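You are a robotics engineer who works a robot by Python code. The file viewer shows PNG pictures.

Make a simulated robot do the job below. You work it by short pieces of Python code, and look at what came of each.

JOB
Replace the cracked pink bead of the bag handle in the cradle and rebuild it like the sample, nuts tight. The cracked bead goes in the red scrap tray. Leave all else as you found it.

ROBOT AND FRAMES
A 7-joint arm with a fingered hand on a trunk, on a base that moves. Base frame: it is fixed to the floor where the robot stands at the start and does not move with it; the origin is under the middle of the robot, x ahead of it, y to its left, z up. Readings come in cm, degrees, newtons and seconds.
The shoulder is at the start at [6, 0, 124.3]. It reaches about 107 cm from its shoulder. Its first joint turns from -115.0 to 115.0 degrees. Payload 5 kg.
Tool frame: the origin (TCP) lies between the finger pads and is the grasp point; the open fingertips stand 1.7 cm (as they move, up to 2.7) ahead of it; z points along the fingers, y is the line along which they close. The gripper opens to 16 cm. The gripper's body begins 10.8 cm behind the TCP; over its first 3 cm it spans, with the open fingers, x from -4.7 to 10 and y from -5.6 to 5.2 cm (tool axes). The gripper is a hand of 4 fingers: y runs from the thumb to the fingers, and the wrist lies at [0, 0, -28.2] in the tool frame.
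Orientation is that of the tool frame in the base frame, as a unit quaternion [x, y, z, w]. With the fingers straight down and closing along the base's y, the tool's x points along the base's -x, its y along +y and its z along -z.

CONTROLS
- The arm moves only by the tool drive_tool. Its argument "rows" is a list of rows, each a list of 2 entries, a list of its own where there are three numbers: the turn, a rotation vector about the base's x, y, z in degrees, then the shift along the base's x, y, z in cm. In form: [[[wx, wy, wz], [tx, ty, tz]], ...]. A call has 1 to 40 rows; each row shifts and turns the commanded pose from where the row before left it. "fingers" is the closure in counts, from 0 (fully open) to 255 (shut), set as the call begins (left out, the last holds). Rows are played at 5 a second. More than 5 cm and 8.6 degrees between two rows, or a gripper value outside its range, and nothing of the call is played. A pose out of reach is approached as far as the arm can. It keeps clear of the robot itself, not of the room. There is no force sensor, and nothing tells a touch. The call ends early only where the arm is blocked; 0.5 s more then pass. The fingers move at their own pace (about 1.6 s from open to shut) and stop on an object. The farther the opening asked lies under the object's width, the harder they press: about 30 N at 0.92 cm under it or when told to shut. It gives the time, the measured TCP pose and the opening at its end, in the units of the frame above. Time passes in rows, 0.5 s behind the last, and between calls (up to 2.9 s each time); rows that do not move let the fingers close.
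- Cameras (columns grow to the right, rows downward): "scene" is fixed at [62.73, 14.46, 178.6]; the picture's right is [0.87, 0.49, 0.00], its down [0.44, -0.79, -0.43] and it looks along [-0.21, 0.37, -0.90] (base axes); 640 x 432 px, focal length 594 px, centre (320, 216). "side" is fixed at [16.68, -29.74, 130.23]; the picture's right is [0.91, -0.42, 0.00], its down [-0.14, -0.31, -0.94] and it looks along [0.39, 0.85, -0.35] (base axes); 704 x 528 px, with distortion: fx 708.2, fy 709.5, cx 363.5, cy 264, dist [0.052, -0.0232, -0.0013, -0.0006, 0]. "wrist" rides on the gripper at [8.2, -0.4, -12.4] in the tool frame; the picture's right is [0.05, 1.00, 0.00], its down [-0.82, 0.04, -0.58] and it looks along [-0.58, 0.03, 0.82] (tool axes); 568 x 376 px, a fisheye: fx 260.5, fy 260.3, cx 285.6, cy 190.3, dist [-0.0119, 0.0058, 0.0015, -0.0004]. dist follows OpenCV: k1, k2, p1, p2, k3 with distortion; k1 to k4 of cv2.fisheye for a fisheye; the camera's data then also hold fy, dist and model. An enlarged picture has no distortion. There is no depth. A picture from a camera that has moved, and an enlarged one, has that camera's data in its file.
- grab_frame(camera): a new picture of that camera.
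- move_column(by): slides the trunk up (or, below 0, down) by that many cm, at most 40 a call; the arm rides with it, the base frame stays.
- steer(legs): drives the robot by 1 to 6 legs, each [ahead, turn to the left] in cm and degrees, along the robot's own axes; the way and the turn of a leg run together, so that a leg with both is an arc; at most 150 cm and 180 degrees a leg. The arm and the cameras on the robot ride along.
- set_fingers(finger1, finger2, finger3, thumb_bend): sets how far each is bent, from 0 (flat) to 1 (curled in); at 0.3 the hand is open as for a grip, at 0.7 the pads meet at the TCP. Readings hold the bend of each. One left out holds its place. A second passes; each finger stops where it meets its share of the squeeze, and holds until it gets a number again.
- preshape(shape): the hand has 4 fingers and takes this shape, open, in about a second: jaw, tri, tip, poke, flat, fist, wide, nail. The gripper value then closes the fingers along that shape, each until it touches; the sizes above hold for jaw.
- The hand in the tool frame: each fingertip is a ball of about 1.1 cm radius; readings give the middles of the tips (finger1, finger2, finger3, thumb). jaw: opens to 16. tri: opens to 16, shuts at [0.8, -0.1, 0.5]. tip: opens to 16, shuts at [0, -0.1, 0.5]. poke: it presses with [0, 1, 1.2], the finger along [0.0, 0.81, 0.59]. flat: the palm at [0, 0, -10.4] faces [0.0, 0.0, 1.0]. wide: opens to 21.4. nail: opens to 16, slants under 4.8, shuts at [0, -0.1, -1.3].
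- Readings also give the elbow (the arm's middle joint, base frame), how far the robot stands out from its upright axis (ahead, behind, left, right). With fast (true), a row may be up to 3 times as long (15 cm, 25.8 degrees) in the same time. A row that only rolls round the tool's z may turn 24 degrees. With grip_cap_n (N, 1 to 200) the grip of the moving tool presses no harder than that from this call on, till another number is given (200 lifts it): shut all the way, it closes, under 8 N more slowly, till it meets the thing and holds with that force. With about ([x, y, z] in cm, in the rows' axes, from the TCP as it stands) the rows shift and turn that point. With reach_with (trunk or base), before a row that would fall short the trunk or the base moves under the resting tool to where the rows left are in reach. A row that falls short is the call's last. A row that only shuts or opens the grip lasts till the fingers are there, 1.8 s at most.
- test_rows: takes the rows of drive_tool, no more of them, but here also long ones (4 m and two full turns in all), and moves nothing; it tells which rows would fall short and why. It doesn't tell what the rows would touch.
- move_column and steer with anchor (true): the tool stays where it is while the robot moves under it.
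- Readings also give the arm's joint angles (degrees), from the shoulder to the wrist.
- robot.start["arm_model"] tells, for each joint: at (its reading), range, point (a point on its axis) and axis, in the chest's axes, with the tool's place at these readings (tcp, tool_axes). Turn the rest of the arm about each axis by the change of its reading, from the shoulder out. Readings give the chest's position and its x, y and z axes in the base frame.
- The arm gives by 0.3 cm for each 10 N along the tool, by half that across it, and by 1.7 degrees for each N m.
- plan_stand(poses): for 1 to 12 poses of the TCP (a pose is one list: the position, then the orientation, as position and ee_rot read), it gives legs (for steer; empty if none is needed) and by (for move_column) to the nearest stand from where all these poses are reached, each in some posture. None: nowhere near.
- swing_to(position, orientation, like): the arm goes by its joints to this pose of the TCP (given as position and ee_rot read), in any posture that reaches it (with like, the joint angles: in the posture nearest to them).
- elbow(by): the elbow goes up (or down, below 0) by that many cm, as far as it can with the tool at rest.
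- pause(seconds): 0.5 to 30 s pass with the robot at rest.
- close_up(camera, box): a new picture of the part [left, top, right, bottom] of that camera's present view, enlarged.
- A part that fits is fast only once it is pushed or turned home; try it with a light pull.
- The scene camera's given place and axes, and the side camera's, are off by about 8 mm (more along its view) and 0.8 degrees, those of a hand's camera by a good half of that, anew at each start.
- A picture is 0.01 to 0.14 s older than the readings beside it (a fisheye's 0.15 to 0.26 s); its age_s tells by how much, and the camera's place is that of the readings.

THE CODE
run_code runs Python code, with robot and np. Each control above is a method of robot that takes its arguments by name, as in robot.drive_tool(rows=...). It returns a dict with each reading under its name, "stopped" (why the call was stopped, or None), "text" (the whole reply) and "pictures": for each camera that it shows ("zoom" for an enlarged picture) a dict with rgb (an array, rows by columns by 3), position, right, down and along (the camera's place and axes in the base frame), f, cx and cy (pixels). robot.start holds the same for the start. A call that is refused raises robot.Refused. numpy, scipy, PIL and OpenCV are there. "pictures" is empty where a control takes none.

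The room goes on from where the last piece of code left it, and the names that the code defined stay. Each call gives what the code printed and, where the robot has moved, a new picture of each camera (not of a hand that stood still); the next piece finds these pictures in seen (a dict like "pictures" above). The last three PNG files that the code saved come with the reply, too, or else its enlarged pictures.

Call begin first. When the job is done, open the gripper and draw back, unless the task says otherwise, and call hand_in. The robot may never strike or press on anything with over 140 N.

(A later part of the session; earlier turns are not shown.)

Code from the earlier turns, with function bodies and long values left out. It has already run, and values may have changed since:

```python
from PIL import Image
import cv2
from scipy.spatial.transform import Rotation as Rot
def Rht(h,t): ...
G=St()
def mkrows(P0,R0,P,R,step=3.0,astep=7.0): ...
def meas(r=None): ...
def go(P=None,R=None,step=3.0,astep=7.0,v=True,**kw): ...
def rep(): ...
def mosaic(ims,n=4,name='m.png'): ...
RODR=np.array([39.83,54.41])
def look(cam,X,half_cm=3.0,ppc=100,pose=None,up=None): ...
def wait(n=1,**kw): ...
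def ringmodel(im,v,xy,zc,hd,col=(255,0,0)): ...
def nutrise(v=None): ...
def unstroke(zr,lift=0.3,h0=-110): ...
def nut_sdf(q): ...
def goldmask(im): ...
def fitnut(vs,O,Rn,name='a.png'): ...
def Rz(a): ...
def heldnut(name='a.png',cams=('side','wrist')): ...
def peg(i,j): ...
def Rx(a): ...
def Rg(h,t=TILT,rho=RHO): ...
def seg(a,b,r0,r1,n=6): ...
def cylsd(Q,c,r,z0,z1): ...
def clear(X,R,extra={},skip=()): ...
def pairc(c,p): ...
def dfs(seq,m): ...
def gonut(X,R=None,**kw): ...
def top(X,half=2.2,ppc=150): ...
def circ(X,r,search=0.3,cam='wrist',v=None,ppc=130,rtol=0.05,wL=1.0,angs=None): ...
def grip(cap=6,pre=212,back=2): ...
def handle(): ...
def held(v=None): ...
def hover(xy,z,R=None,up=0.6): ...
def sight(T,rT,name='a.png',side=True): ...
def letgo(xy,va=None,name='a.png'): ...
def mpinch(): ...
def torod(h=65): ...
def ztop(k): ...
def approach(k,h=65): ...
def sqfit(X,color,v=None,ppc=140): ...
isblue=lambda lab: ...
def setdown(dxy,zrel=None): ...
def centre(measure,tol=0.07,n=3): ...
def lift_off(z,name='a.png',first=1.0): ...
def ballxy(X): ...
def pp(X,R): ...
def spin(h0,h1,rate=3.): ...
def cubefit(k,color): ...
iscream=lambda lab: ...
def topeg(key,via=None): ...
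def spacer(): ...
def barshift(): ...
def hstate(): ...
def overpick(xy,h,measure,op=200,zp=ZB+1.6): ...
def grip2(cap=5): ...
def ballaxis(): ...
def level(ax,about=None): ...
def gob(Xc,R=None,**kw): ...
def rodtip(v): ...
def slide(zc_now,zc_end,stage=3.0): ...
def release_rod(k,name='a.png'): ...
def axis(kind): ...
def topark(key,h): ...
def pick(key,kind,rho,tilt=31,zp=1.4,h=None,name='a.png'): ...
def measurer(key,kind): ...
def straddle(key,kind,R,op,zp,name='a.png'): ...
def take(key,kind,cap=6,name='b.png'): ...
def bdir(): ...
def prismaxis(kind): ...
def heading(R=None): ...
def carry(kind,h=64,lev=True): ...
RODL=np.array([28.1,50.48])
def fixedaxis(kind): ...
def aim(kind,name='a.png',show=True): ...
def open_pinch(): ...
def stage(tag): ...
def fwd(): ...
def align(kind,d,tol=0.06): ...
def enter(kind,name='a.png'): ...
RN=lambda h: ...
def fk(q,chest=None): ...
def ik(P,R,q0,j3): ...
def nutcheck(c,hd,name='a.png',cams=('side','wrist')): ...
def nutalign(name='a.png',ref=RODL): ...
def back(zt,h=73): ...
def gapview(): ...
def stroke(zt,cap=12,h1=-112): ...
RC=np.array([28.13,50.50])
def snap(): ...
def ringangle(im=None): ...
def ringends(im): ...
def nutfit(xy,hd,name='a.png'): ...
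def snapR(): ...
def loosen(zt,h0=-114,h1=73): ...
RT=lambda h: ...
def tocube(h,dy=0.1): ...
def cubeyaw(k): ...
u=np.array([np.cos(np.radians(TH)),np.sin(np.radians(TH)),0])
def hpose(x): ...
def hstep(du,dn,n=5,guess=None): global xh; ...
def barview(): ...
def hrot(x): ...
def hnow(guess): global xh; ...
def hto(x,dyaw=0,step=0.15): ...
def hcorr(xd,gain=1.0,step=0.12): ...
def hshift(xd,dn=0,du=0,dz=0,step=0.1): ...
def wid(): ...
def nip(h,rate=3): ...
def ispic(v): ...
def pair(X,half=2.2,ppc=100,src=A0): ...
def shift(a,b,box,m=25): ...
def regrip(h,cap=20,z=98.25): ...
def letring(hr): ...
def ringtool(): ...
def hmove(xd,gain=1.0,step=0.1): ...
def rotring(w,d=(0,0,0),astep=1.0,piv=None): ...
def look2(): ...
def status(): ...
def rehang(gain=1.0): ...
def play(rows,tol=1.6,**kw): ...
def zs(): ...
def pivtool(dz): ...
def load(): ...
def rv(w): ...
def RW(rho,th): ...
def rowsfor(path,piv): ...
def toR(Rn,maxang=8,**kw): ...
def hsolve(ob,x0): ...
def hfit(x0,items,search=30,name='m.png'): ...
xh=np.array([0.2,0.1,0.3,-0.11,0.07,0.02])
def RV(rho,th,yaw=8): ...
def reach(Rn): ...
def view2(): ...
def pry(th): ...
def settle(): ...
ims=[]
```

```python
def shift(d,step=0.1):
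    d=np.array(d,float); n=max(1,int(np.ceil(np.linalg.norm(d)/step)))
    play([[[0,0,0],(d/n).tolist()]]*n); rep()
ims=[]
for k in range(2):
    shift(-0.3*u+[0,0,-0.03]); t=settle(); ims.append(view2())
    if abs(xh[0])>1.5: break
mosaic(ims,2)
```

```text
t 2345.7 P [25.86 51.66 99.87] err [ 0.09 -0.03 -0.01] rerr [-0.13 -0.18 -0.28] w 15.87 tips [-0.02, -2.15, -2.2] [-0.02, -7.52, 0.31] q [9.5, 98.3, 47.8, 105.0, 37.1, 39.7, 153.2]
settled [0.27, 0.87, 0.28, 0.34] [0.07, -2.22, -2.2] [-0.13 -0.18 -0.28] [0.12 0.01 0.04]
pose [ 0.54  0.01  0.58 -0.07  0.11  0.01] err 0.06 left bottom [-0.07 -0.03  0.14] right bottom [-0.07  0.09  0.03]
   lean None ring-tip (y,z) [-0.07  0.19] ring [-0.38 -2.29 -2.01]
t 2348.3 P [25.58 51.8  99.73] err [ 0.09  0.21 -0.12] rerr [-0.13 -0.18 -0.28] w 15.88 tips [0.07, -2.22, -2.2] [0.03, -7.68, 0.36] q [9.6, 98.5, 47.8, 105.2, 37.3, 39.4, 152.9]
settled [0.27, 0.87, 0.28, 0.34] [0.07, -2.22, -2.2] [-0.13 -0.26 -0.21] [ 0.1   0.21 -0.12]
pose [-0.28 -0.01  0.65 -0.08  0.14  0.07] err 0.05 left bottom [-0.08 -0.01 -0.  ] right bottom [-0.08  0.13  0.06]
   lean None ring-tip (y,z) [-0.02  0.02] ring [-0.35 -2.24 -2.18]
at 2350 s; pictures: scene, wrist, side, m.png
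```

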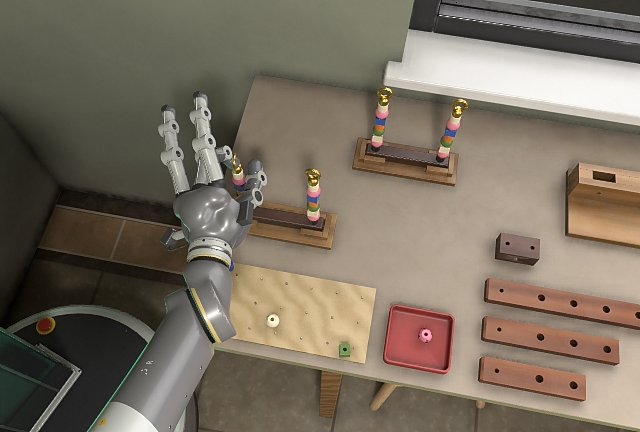

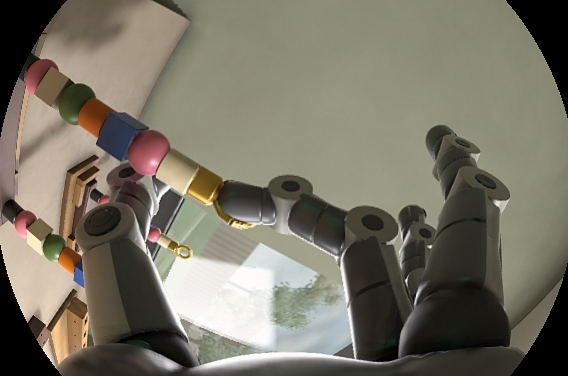

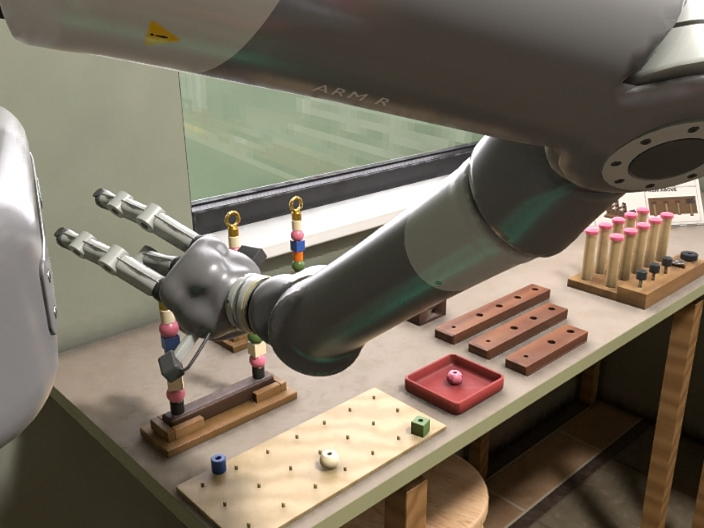

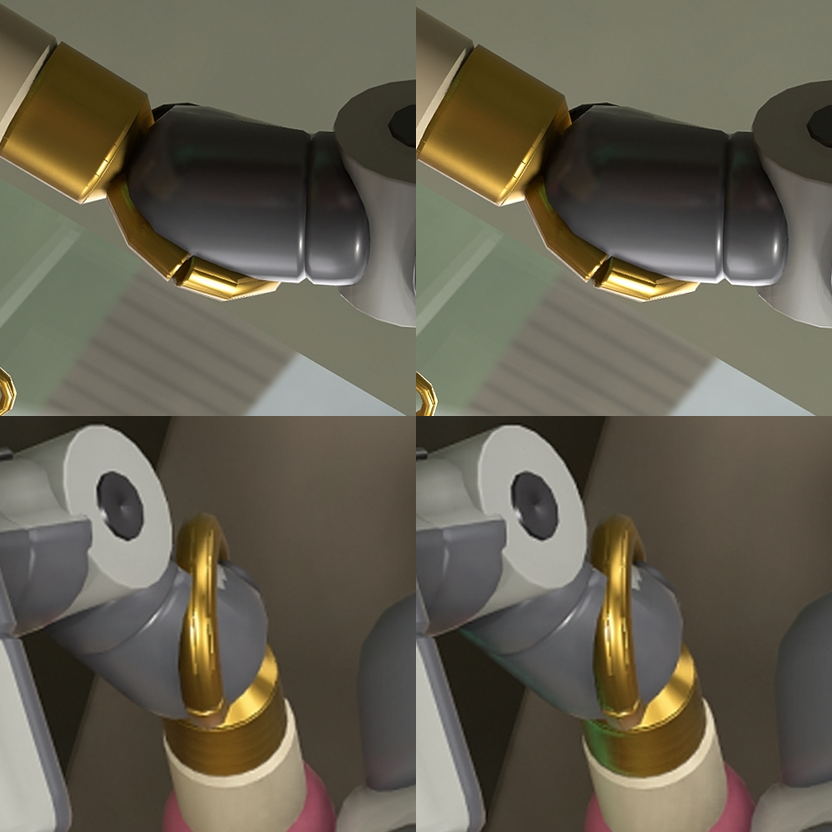

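```python
G.r=robot.set_fingers(thumb_bend=0.22); print(G.r['bend'],G.r['fingertips'])
ims=[view2()]
for th in [63]:
    if not pry(th): break
    t=settle(); ims.append(view2())
mosaic(ims,2)
```

```text
[0.27, 0.87, 0.28, 0.24] [[2.98, 9.45, 0.42], [0.07, -2.22, -2.2], [-2.98, 9.39, 0.4], [-0.06, -10.31, -0.1]]
move [0.07 0.06 0.15]
t 2351.6 P [25.67 51.82 99.99] err [ 0.03  0.11 -0.14] rerr [ 0.13 -0.25 -0.1 ] w 18.48 tips [0.04, -2.21, -2.31] [-0.06, -10.31, -0.1] q [7.9, 97.6, 46.4, 104.1, 39.0, 42.6, 154.3]
pose [ 0.05 -0.12  0.53 -0.09  0.15  0.04] err 0.08 left bottom [-0.09  0.02  0.06] right bottom [-0.09  0.13  0.05]
   lean None ring-tip (y,z) [-0.15  0.18] ring [-0.43 -2.36 -2.13]
   bend [0.27, 0.87, 0.28, 0.25] load [ 0.13 -0.25 -0.1 ]
   theta 63
settled [0.27, 0.88, 0.28, 0.25] [-0.03, -2.32, -2.29] [ 0.17 -0.32 -0.18] [ 0.05  0.08 -0.11]
pose [ 0.03  0.12  0.55 -0.07  0.15  0.06] err 0.05 left bottom [-0.07  0.01  0.07] right bottom [-0.07  0.13  0.07]
   lean None ring-tip (y,z) [-0.06  0.11] ring [-0.42 -2.38 -2.18]
at 2353 s; pictures: scene, wrist, side, m.png
```

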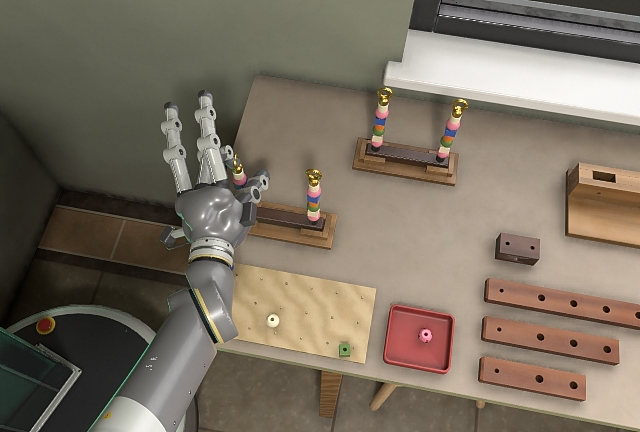

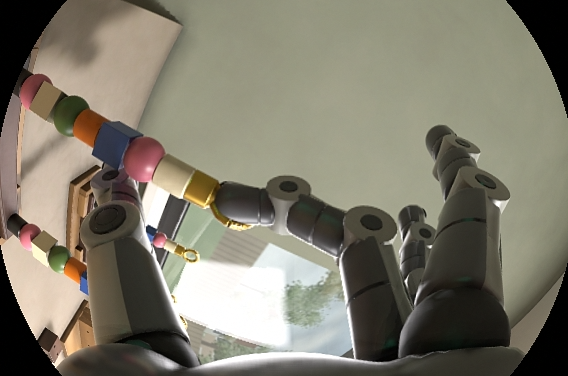

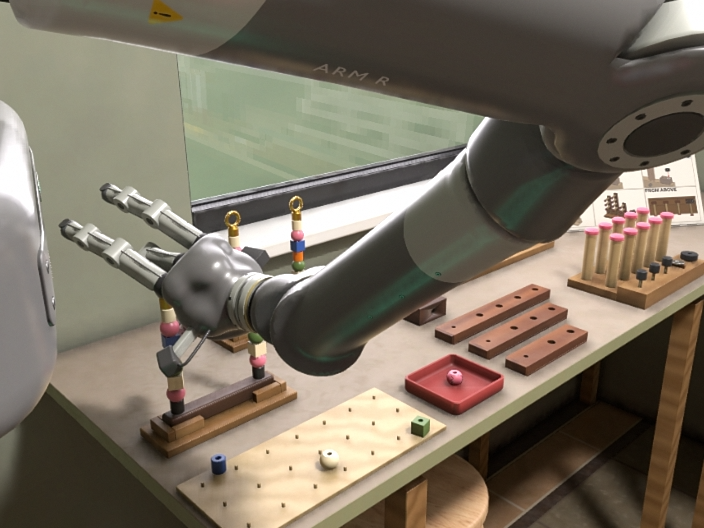

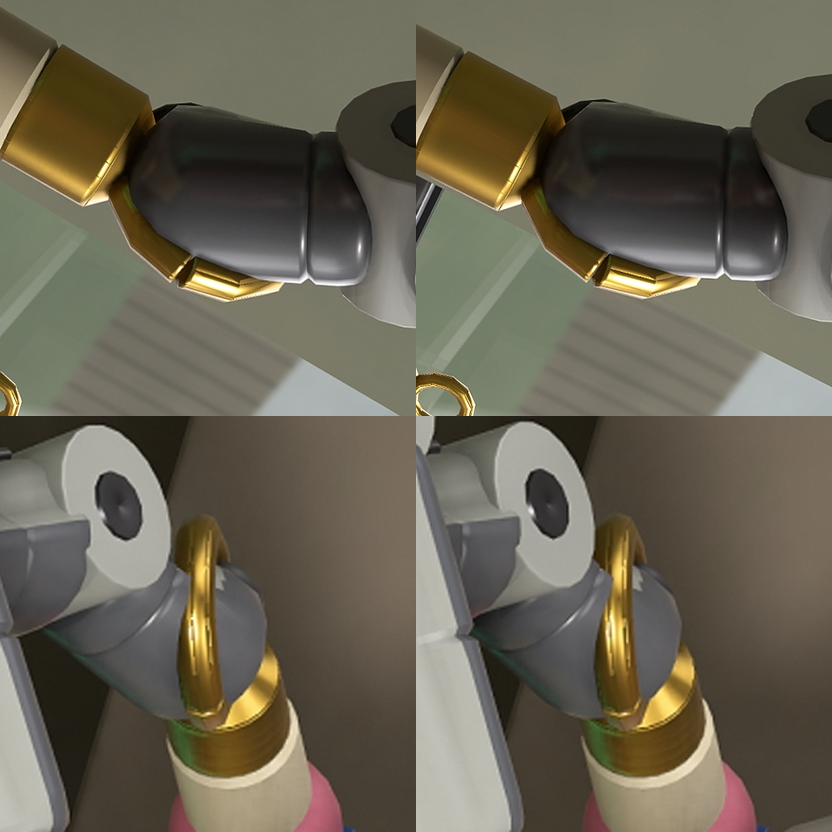

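```python
ims=[]
for b in [0.84,0.87]:
    G.r=robot.set_fingers(finger2=b); t=settle(); ims.append(view2())
mosaic(ims,2)
```

```text
settled [0.27, 0.84, 0.28, 0.25] [-0.08, -2.01, -1.5] [-0.02 -0.21 -0.21] [ 0.05  0.07 -0.11]
pose [-0.74 -2.64  0.28 -0.06  0.15  0.46] err 0.06 left bottom [-0.06  0.08  0.28] right bottom [-0.06  0.15  0.44]
   lean None ring-tip (y,z) [-0.11  0.31] ring [-0.48 -2.12 -1.19]
settled [0.27, 0.84, 0.28, 0.25] [-0.03, -1.66, -1.63] [ 0.06 -0.09 -0.29] [ 0.05  0.08 -0.12]
pose [-0.97 -2.32  0.52 -0.07  0.13  0.89] err 0.07 left bottom [-0.06  0.    0.65] right bottom [-0.07  0.12  0.86]
   lean None ring-tip (y,z) [-0.07  0.24] ring [-0.55 -1.73 -1.39]
at 2358 s; pictures: scene, wrist, side, m.png
```

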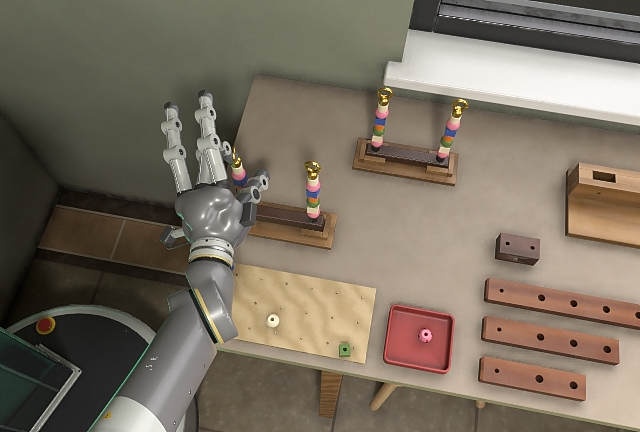

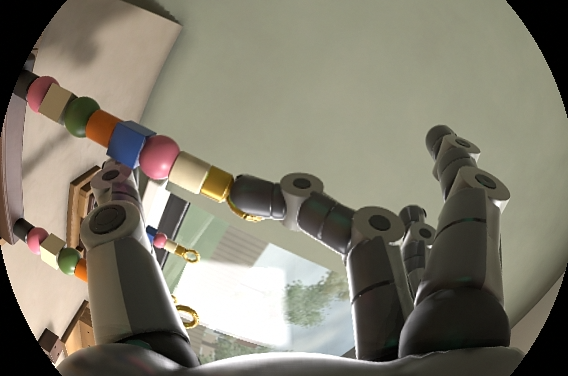

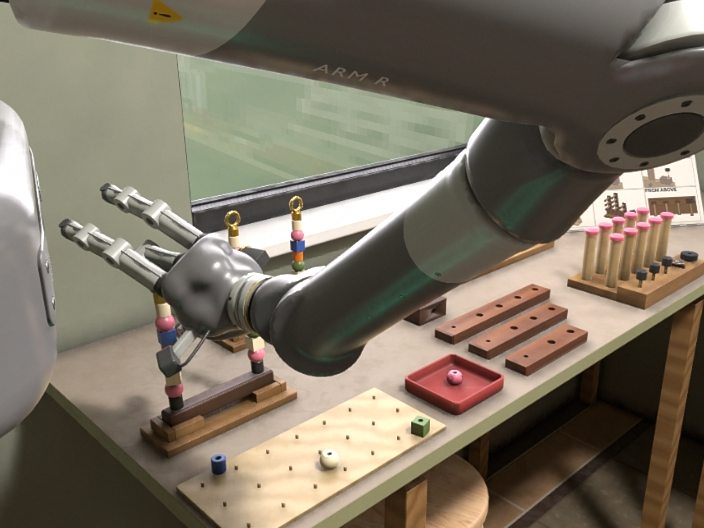

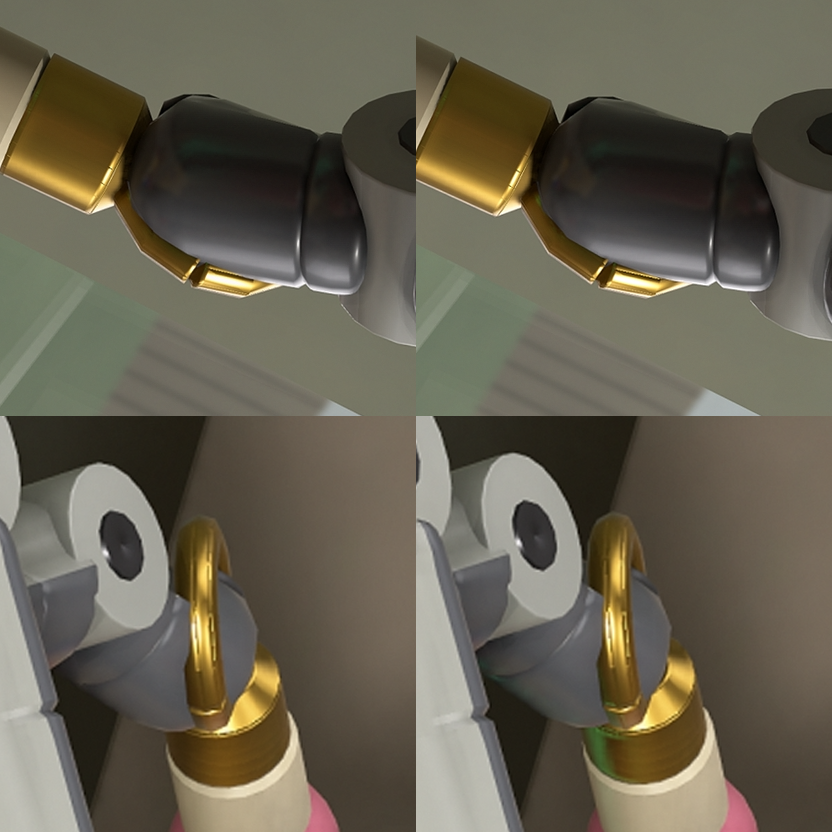

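```python
HANG=[0,0,0,-0.08,0.1,0.0]
ims=[]
for k in range(3):
    d=rehang()
    if np.linalg.norm(d)<0.12: break
    shift(d); t=settle(); ims.append(view2())
mosaic(ims,3)
```

```text
move [ 0.16 -0.34 -0.33]
t 2359.6 P [25.88 51.5  99.73] err [-0.02  0.07 -0.07] rerr [ 0.06 -0.09 -0.29] w 18.48 tips [-0.03, -1.66, -1.63] [-0.06, -10.31, -0.1] q [8.1, 97.6, 46.0, 103.8, 38.5, 43.3, 154.2]
settled [0.27, 0.84, 0.28, 0.25] [-0.03, -1.66, -1.63] [ 0.06 -0.09 -0.29] [-0.01  0.05 -0.1 ]
pose [-0.71 -1.11  0.42 -0.06  0.15  0.4 ] err 0.05 left bottom [-0.06  0.04  0.23] right bottom [-0.06  0.14  0.38]
   lean None ring-tip (y,z) [-0.16  0.25] ring [-0.51 -1.82 -1.38]
move [ 0.21 -0.3  -0.22]
t 2362.5 P [26.25 51.34 99.61] err [0.05 0.13 0.04] rerr [ 0.14 -0.17 -0.17] w 18.48 tips [-0.03, -1.66, -1.63] [-0.06, -10.31, -0.1] q [8.0, 97.5, 45.6, 103.3, 38.1, 44.0, 154.4]
settled [0.27, 0.83, 0.28, 0.25] [-0.01, -1.46, -1.64] [ 0.06 -0.29 -0.1 ] [0.06 0.12 0.04]
pose [ 0.14 -0.47  0.2   0.01  0.13 -0.1 ] err 0.06 left bottom [ 0.01  0.08 -0.07] right bottom [ 0.01  0.12 -0.1 ]
   lean None ring-tip (y,z) [-0.56  0.35] ring [-0.45 -2.02 -1.29]
move [-0.13 -0.13  0.07]
t 2364.7 P [26.15 51.1  99.65] err [0.03 0.05 0.01] rerr [ 0.06 -0.29 -0.1 ] w 18.48 tips [0.02, -1.64, -1.56] [-0.06, -10.31, -0.1] q [8.2, 97.2, 45.6, 103.8, 38.3, 43.7, 154.3]
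settled [0.27, 0.84, 0.28, 0.25] [-0.02, -1.49, -1.63] [ 0.06 -0.29 -0.1 ] [ 0.05  0.05 -0.  ]
pose [ 0.09 -0.37  0.28  0.01  0.15 -0.1 ] err 0.06 left bottom [ 0.01  0.08 -0.08] right bottom [ 0.01  0.15 -0.1 ]
   lean None ring-tip (y,z) [-0.64  0.48] ring [-0.59 -2.13 -1.15]
at 2366 s; pictures: scene, wrist, side, m.png
```

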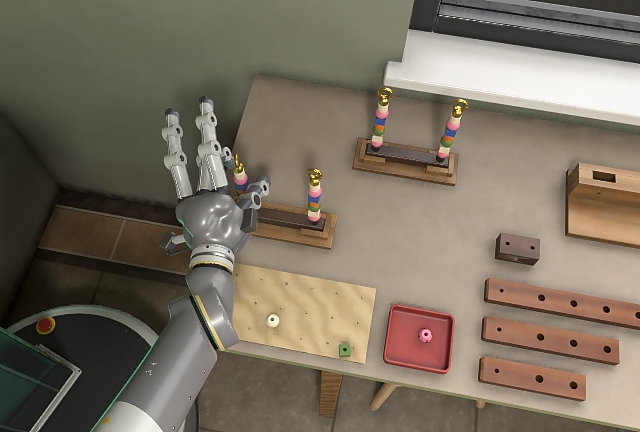

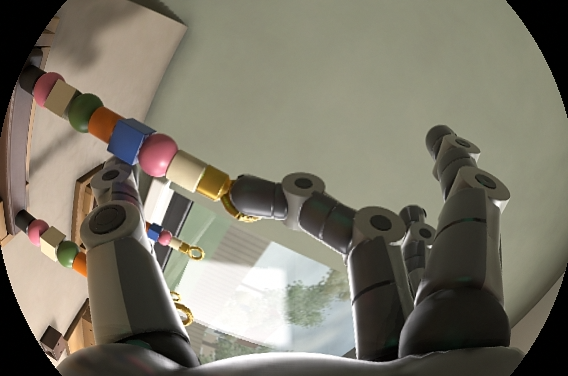

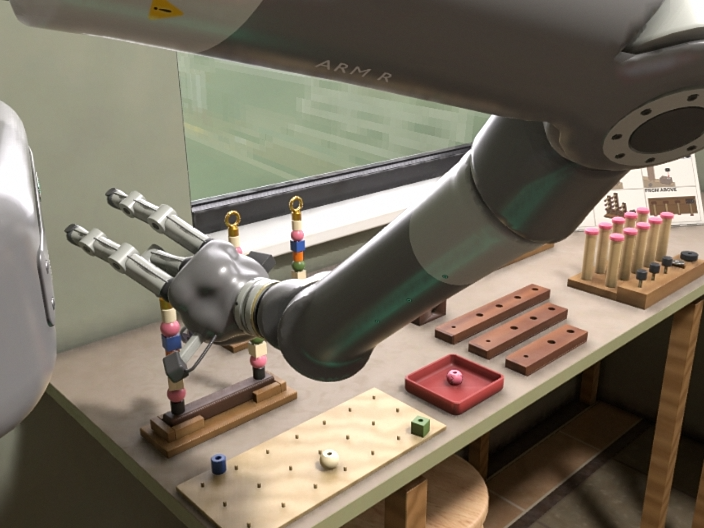

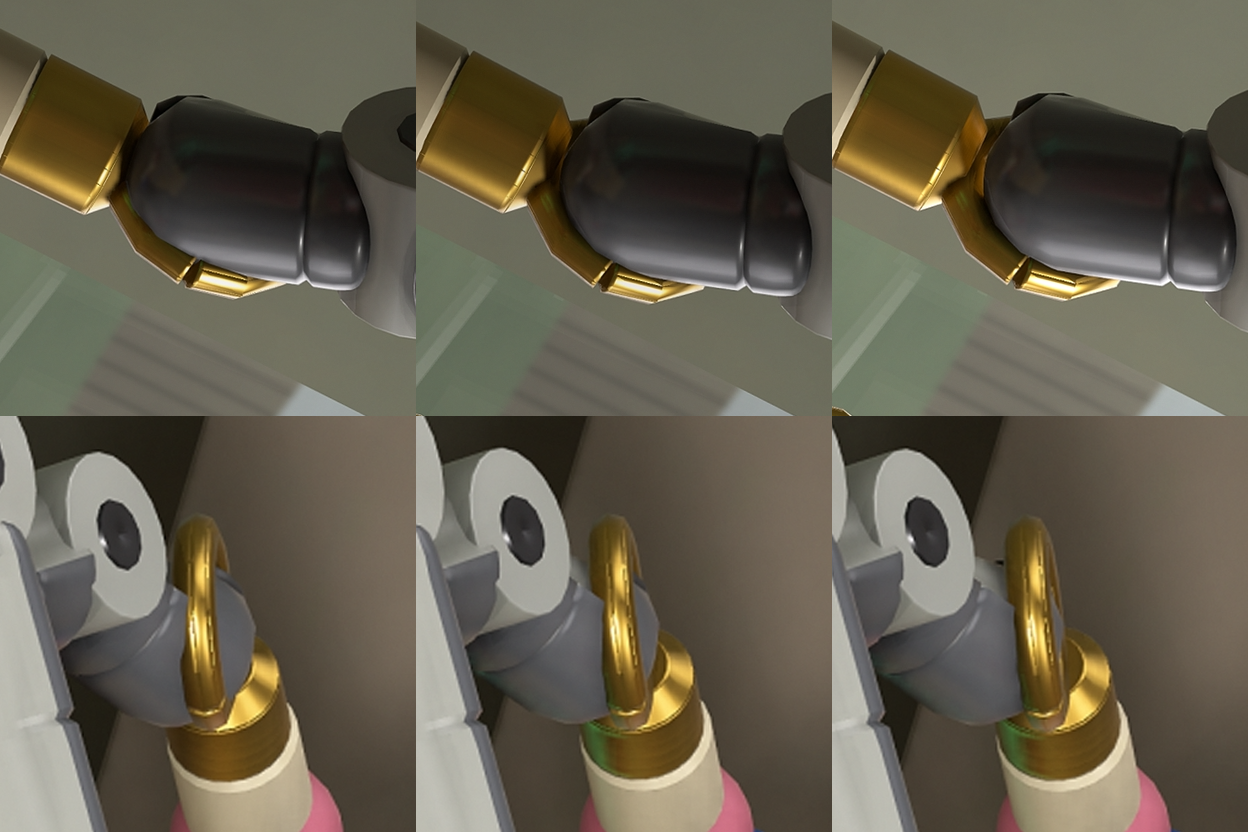

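```python
shift(-0.4*u+[0,0,0.1])
Rn=RV(80,45); w=Rot.from_matrix(Rn@G.R.T).as_rotvec(degrees=True)
f=np.array(G.r['fingertips'][1])
print(reach(Rn))
rotring(w,d=-1.0*u+[0,0,0.3],piv=f,astep=2.0); G.th=45
t=settle()
Image.fromarray(view2()).save('m.png')
print(robot.test_rows(rows=[[[0,0,0],[0,0,1.5]]]*10)['text'][:400])
```

```text
t 2367.5 P [25.77 50.87 99.63] err [ 0.03 -0.05 -0.11] rerr [ 0.06 -0.29 -0.1 ] w 18.48 tips [0.04, -1.59, -1.62] [-0.06, -10.31, -0.1] q [8.7, 97.2, 45.6, 104.7, 38.7, 43.1, 153.8]
True
t 2370.0 P [24.57 50.59 99.73] err [0.12 0.1  0.05] rerr [-0.   -0.29 -0.2 ] w 18.48 tips [-0.04, -1.52, -1.6] [-0.06, -10.31, -0.1] q [13.2, 100.0, 48.6, 109.2, 37.6, 33.0, 139.5]
settled [0.27, 0.84, 0.28, 0.25] [-0.04, -1.52, -1.6] [-0.   -0.29 -0.2 ] [0.12 0.08 0.03]
pose [ 0.18  0.65  0.18  0.01  0.19 -0.15] err 0.07 left bottom [ 0.01  0.14 -0.11] right bottom [ 0.01  0.18 -0.15]
   lean None ring-tip (y,z) [-2.06  0.09] ring [-0.94 -3.58 -1.51]
every row is in reach
fingertips at the last pose, as now bent (base frame): [[16.0, 47.5, 119.0], [26.2, 49.6, 113.8], [19.6, 49.8, 123.2], [31.5, 53.1, 107.6]]
at 2371 s; pictures: scene, wrist, side, m.png
```

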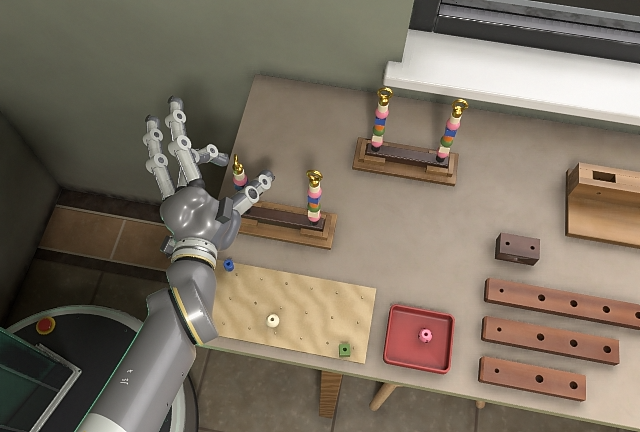

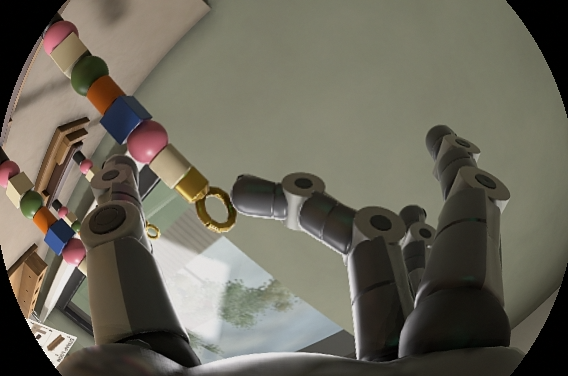

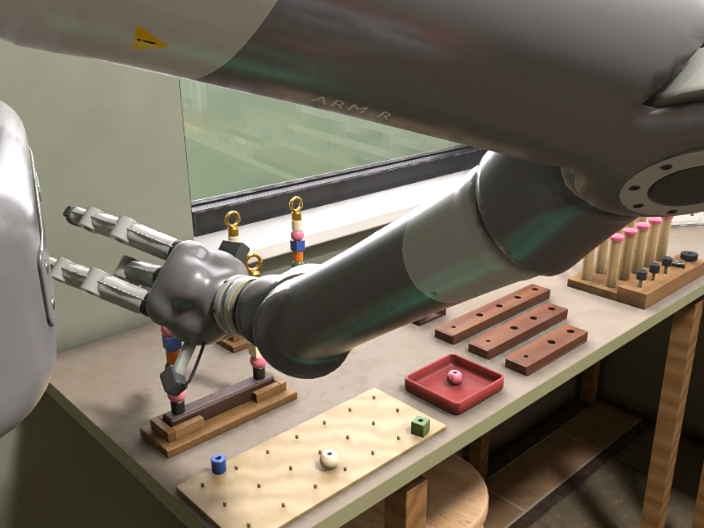

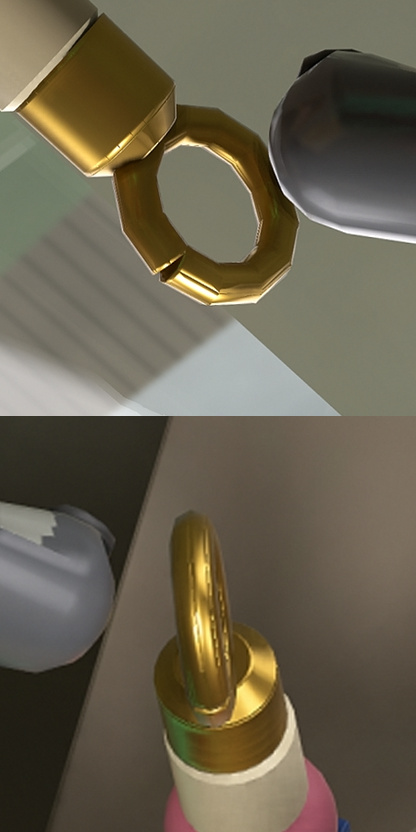

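```python
ims=[]
for z in [95.5,91.5,87.5,83.5]:
    ims.append(look('wrist',np.r_[RC,z],2.6,90)['rgb'])
mosaic(ims,4)
```

```text
at 2371 s; pictures: m.png
```

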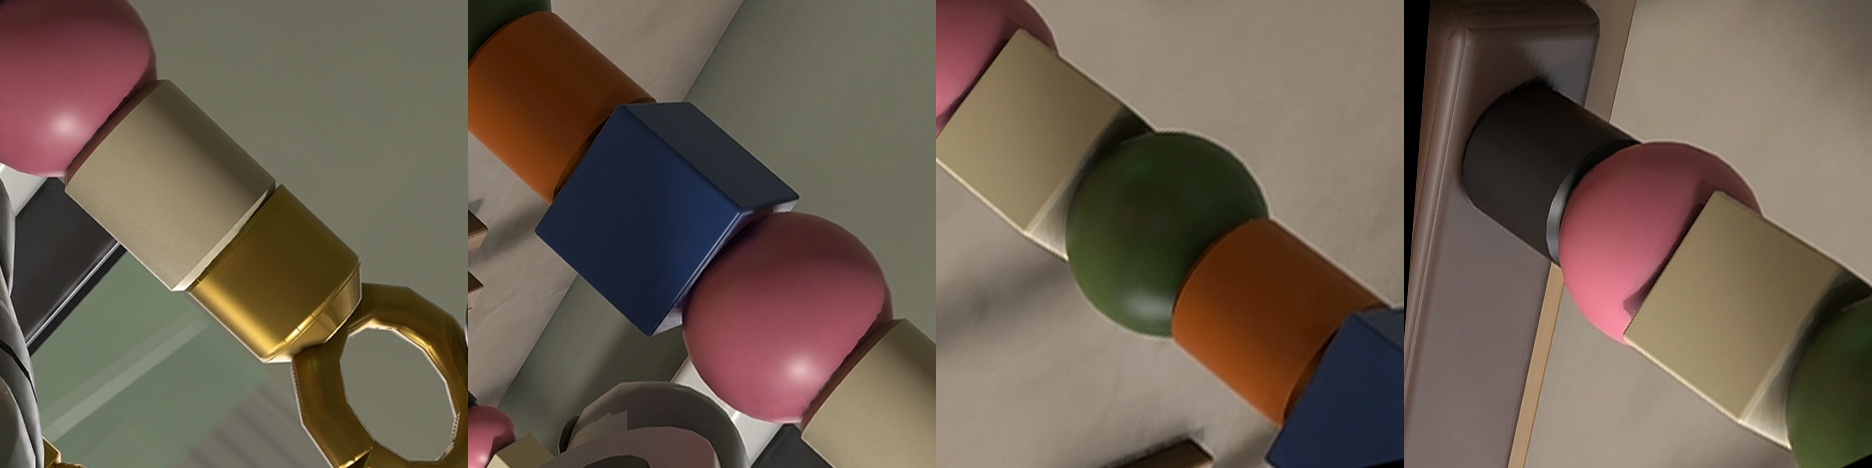

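```python
G.r=robot.set_fingers(finger2=0.5); print(G.r['bend'],G.r['fingertips'])
shift([0,0,15],step=1.0)
G.r=robot.set_fingers(finger2=0.3); print(G.r['bend'])
Rn=Rht(10,0); w=Rot.from_matrix(Rn@G.R.T).as_rotvec(degrees=True); print(w,np.linalg.norm(w))
n=20; Pn=np.array([42,32,114.]); rows=[[(w/n).tolist(),((Pn-G.P)/n).tolist()]]*n
print(robot.test_rows(rows=rows)['text'])
```

```text
[0.27, 0.6, 0.28, 0.28] [[2.98, 9.45, 0.42], [-0.04, 2.99, 0.75], [-2.98, 9.39, 0.4], [-0.06, -10.31, -0.1]]
t 2376.1 P [ 24.51  50.56 114.7 ] err [0.06 0.07 0.02] rerr [-0.25 -0.19 -0.12] w 18.52 tips [-0.05, 4.99, 0.61] [-0.06, -10.31, -0.1] q [17.6, 84.4, 60.2, 124.1, 49.4, 25.9, 146.3]
[0.27, 0.38, 0.28, 0.25]
[ -8.11 -96.98  93.15] 134.71215591947245
every row is in reach
fingertips at the last pose, as now bent (base frame): [[46.7, 23.4, 113.6], [43.4, 24.8, 113.1], [40.8, 22.4, 113.6], [40.2, 42.4, 114.2]]
at 2377 s; pictures: scene, wrist, side
```

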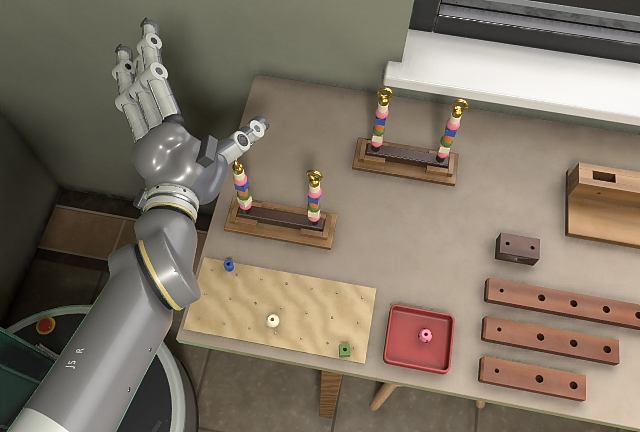

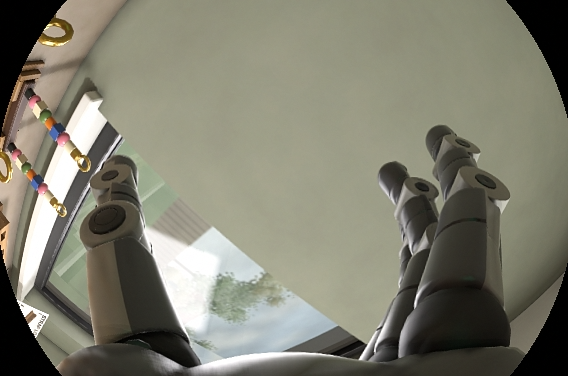

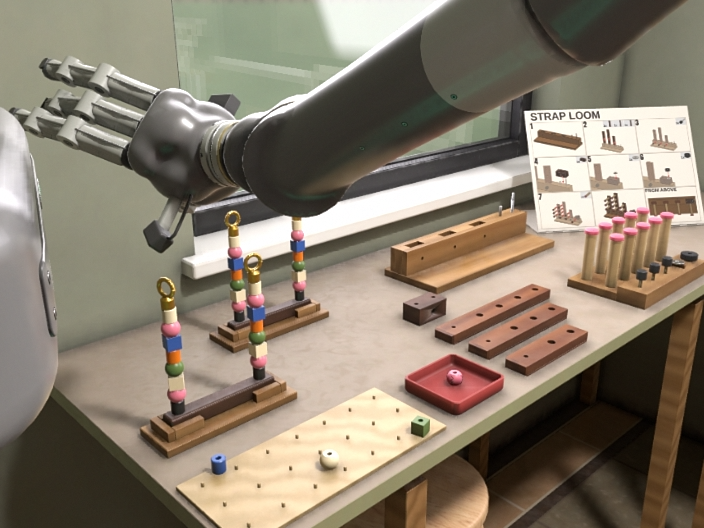

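```python
n=30; Rn=Rht(10,0); w=Rot.from_matrix(Rn@G.R.T).as_rotvec(degrees=True); Pn=np.array([42,32,114.])
# clearance check along the way
pts=np.array([[0,-11.5,0],[3,10.6,1],[-3,10.6,1],[11,0,-12],[0,0,2]])
print(min(((G.P+(Pn-G.P)*i/n)+(rv(w*i/n)@G.R@pts.T).T)[:,2].min() for i in range(n+1)))
play([[(w/n).tolist(),((Pn-G.P)/n).tolist()]]*n); rep()
G.r=robot.preshape(shape='jaw'); wait(3,fingers=0,grip_cap_n=200); print(G.r['text'])
```

```text
106.7204918039027
t 2383.9 P [ 42.22  31.97 113.99] err [ 0.22 -0.03 -0.01] rerr [-0.    0.    0.33] w 18.52 tips [0.07, 9.04, 0.57] [-0.06, -10.31, -0.1] q [-7.9, 30.6, 40.1, 114.8, -41.4, 51.6, 130.6]
t: 2385.5
position: [42.23, 31.98, 114.0]
ee_rot: [0.996, 0.09, 0.0, -0.001]
gripper_width: 15.95
shape: jaw
bend: [0.3, 0.3, 0.3, 0.29]
fingertips: [[3.05, 9.0, 0.68], [0.07, 9.04, 0.57], [-2.93, 9.05, 0.59], [0.01, -9.24, 0.43]]
joint angles: [-8.0, 30.6, 40.1, 114.8, -41.4, 51.7, 130.7]
elbow: [27.69, 5.76, 167.91]
joints allow a turn about the tool's z of: [170.0, -320.0]
trunk travel left (down, up): [-96.9, 2.1]
robot x, y, heading: [-0.07, -0.08, 0.1]
stands out: [52.8, 30.2, 42.9, 34.5]
chest position: [0.0, 0.02, 136.0]
chest axes: [[1.0, 0.0, -0.0001], [0.0, 1.0, -0.0002], [0.0001, 0.0002, 1.0]]
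at 2386 s; pictures: scene, wrist, side
```

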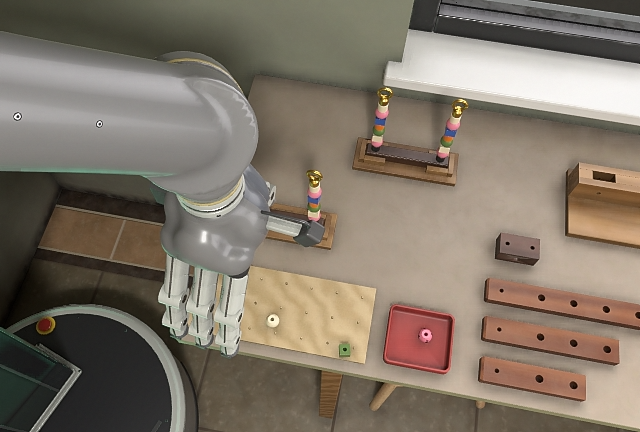

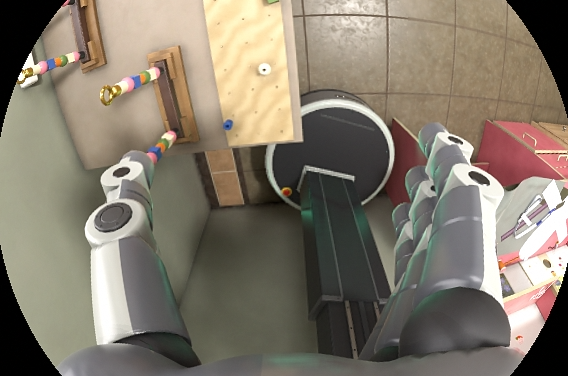

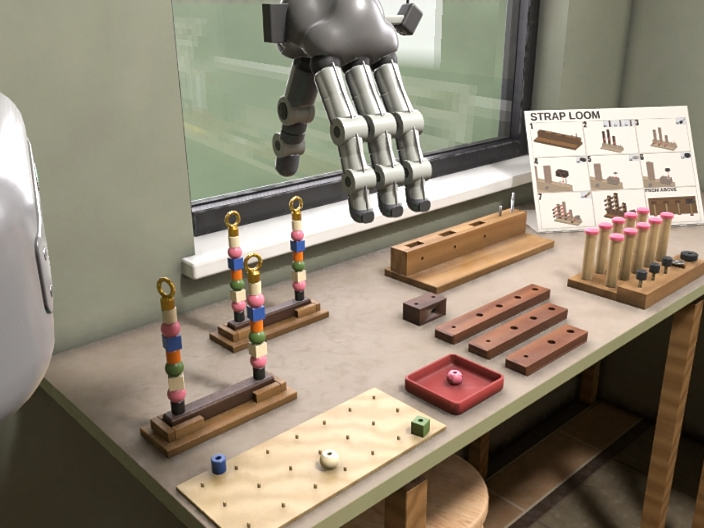

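```python
rows=mkrows(G.P,G.R,np.array([48,8,113.]),Rht(20,0),3.0,7.0); t=robot.test_rows(rows=rows)['text']; print(t[:120])
if t.startswith('every'): go([48,8,113.],Rht(20,0))
wait(3)
print('hstate',hstate())
z,v=nutrise(); print('left ring top',z)
a=robot.close_up(camera='side',box=[120,180,360,460])['pictures']['zoom']['rgb']
Image.fromarray(a).save('a.png'); print(a.shape)
ims=[look('side',[*RODL,97.2],3.0,100)['rgb'],look('side',[*RODR,97.2],3.0,100)['rgb'],look('scene',[*RODL,97.2],3.0,100)['rgb']]
mosaic(ims,3,'b.png')
sc=robot.grab_frame(camera='scene')['pictures']['scene']['rgb']; sd=robot.grab_frame(camera='side')['pictures']['side']['rgb']
s0=robot.start['pictures']
top=np.hstack([s0['scene']['rgb'],sc]); bot=np.hstack([s0['side']['rgb'],sd])
top=np.pad(top,((0,0),(0,bot.shape[1]-top.shape[1]),(0,0)))
Image.fromarray(np.vstack([top,bot])).save('c.png')
```

```text
every row is in reach
fingertips at the last pose, as now bent (base frame): [[54.1, 0.5, 112.4], [51.3, -0.4, 112.5], [
t 2387.8 P [ 48.47   7.89 113.03] err [ 0.47 -0.11  0.03] rerr [ 0.25 -0.07  0.15] w 15.95 tips [0.07, 9.04, 0.57] [0.01, -9.24, 0.43] q [25.5, 25.5, 40.9, 124.6, -38.2, 44.7, 92.1]
hstate (array([-0.03, -0.  ,  0.59]), array([ 0.01, -0.01,  0.98]))
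left ring top 99.53951095549175
(525, 704, 3)
at 2389 s; pictures: scene, wrist, side, a.png, b.png, c.png
```

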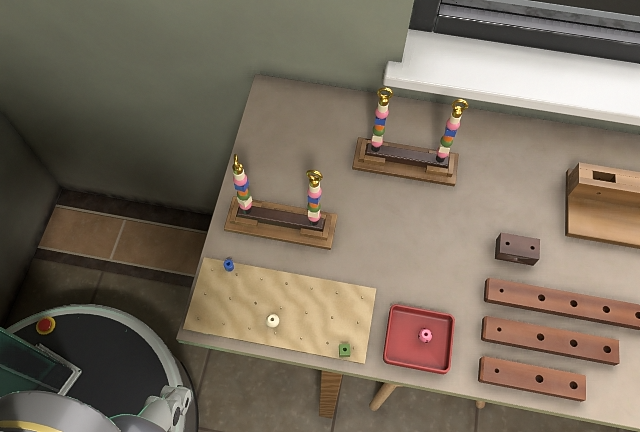

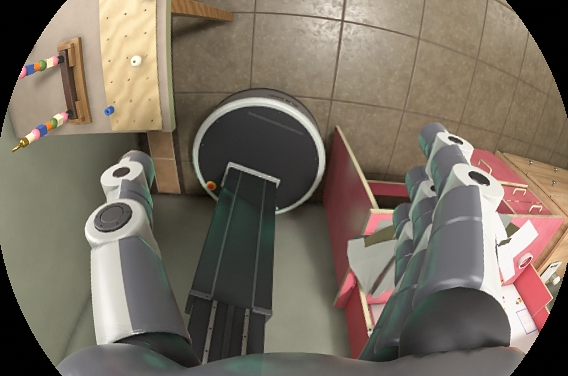

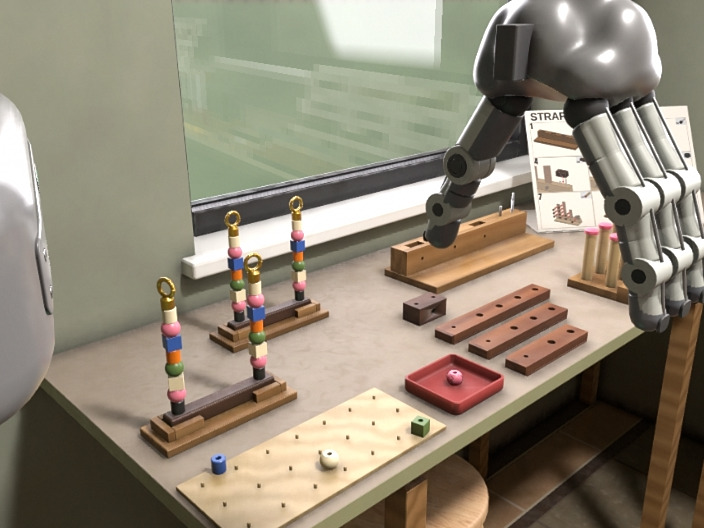

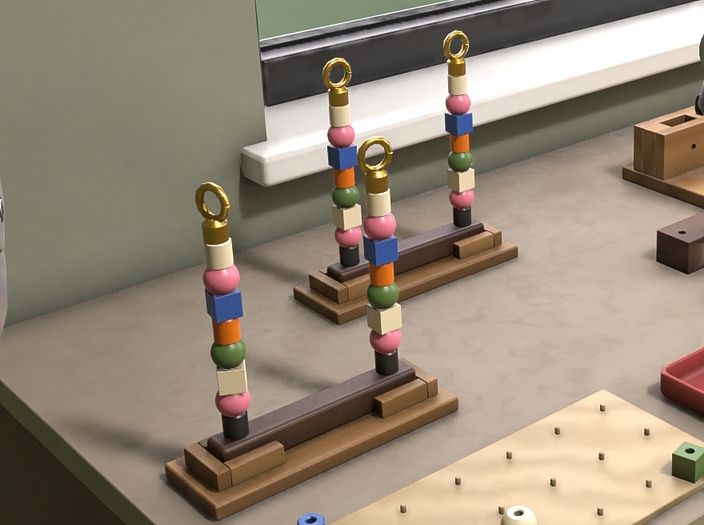

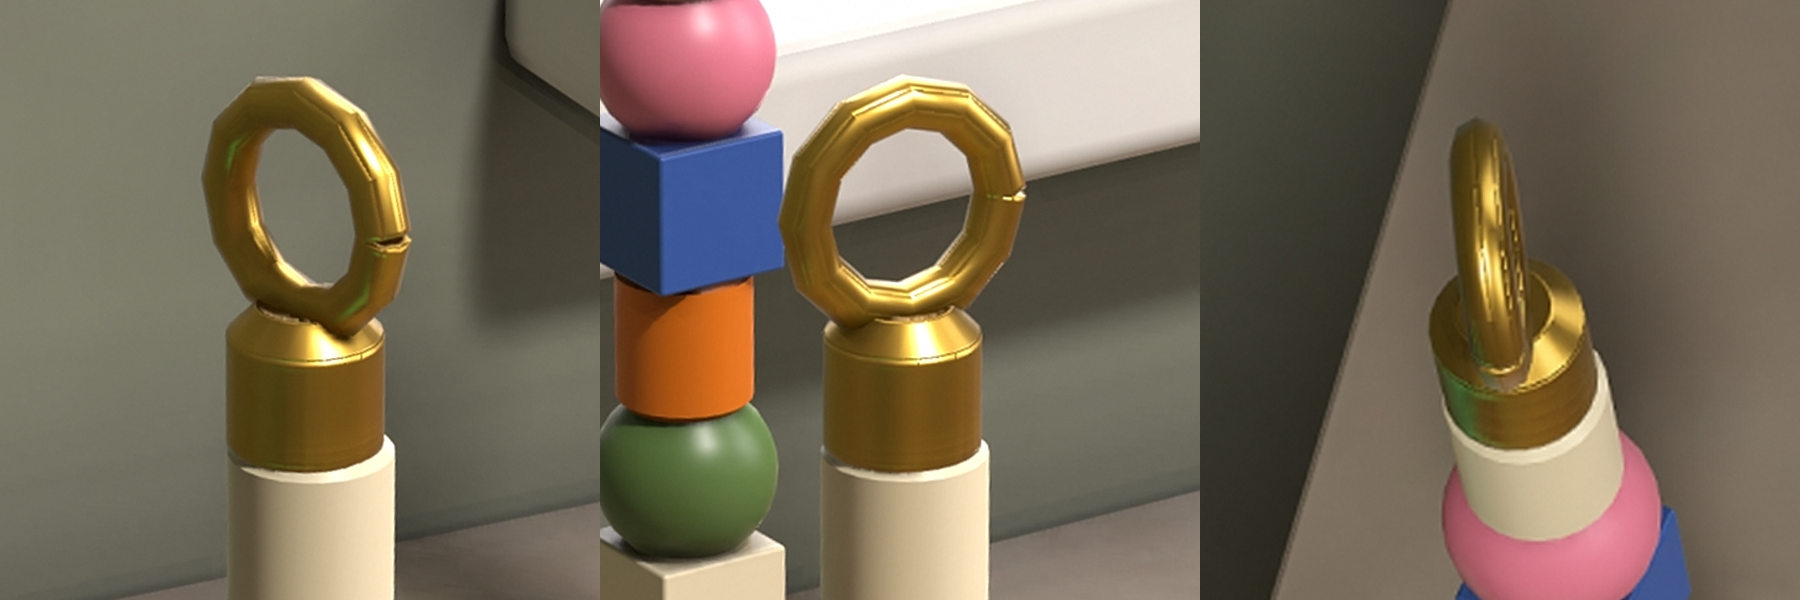

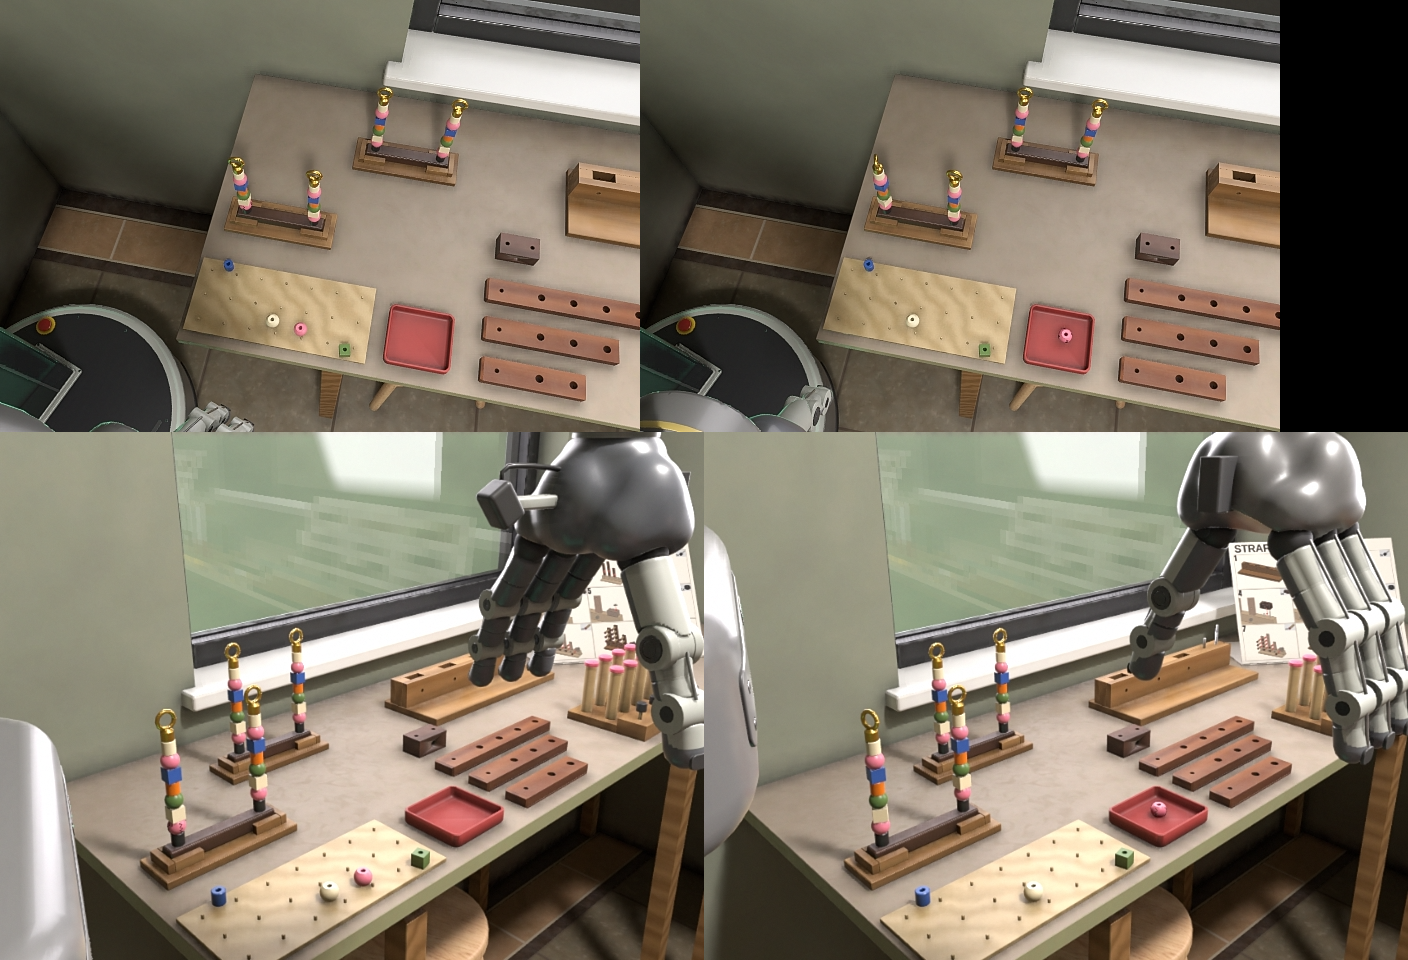

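```python
ims=[]
for cam in ['side','scene']:
    v=look(cam,[*RC,97.8],2.5,90)
    for hd in [-70]:
        im=v['rgb'].copy(); ringmodel(im,v,np.array(RC),98.2,hd); ims.append(im)
ims.append(look('side',[*RODL,83.2],2.5,90)['rgb'])
z=robot.close_up(camera='side',box=[430,358,480,396])['pictures']['zoom']['rgb']
h=ims[0].shape[0]; c=z.shape[1]//2; s=z.shape[0]
ims.append(cv2.resize(z[:,c-s//2:c-s//2+s],(h,h)))
mosaic(ims,4,'a.png')
```

```text
at 2389 s; pictures: a.png
```

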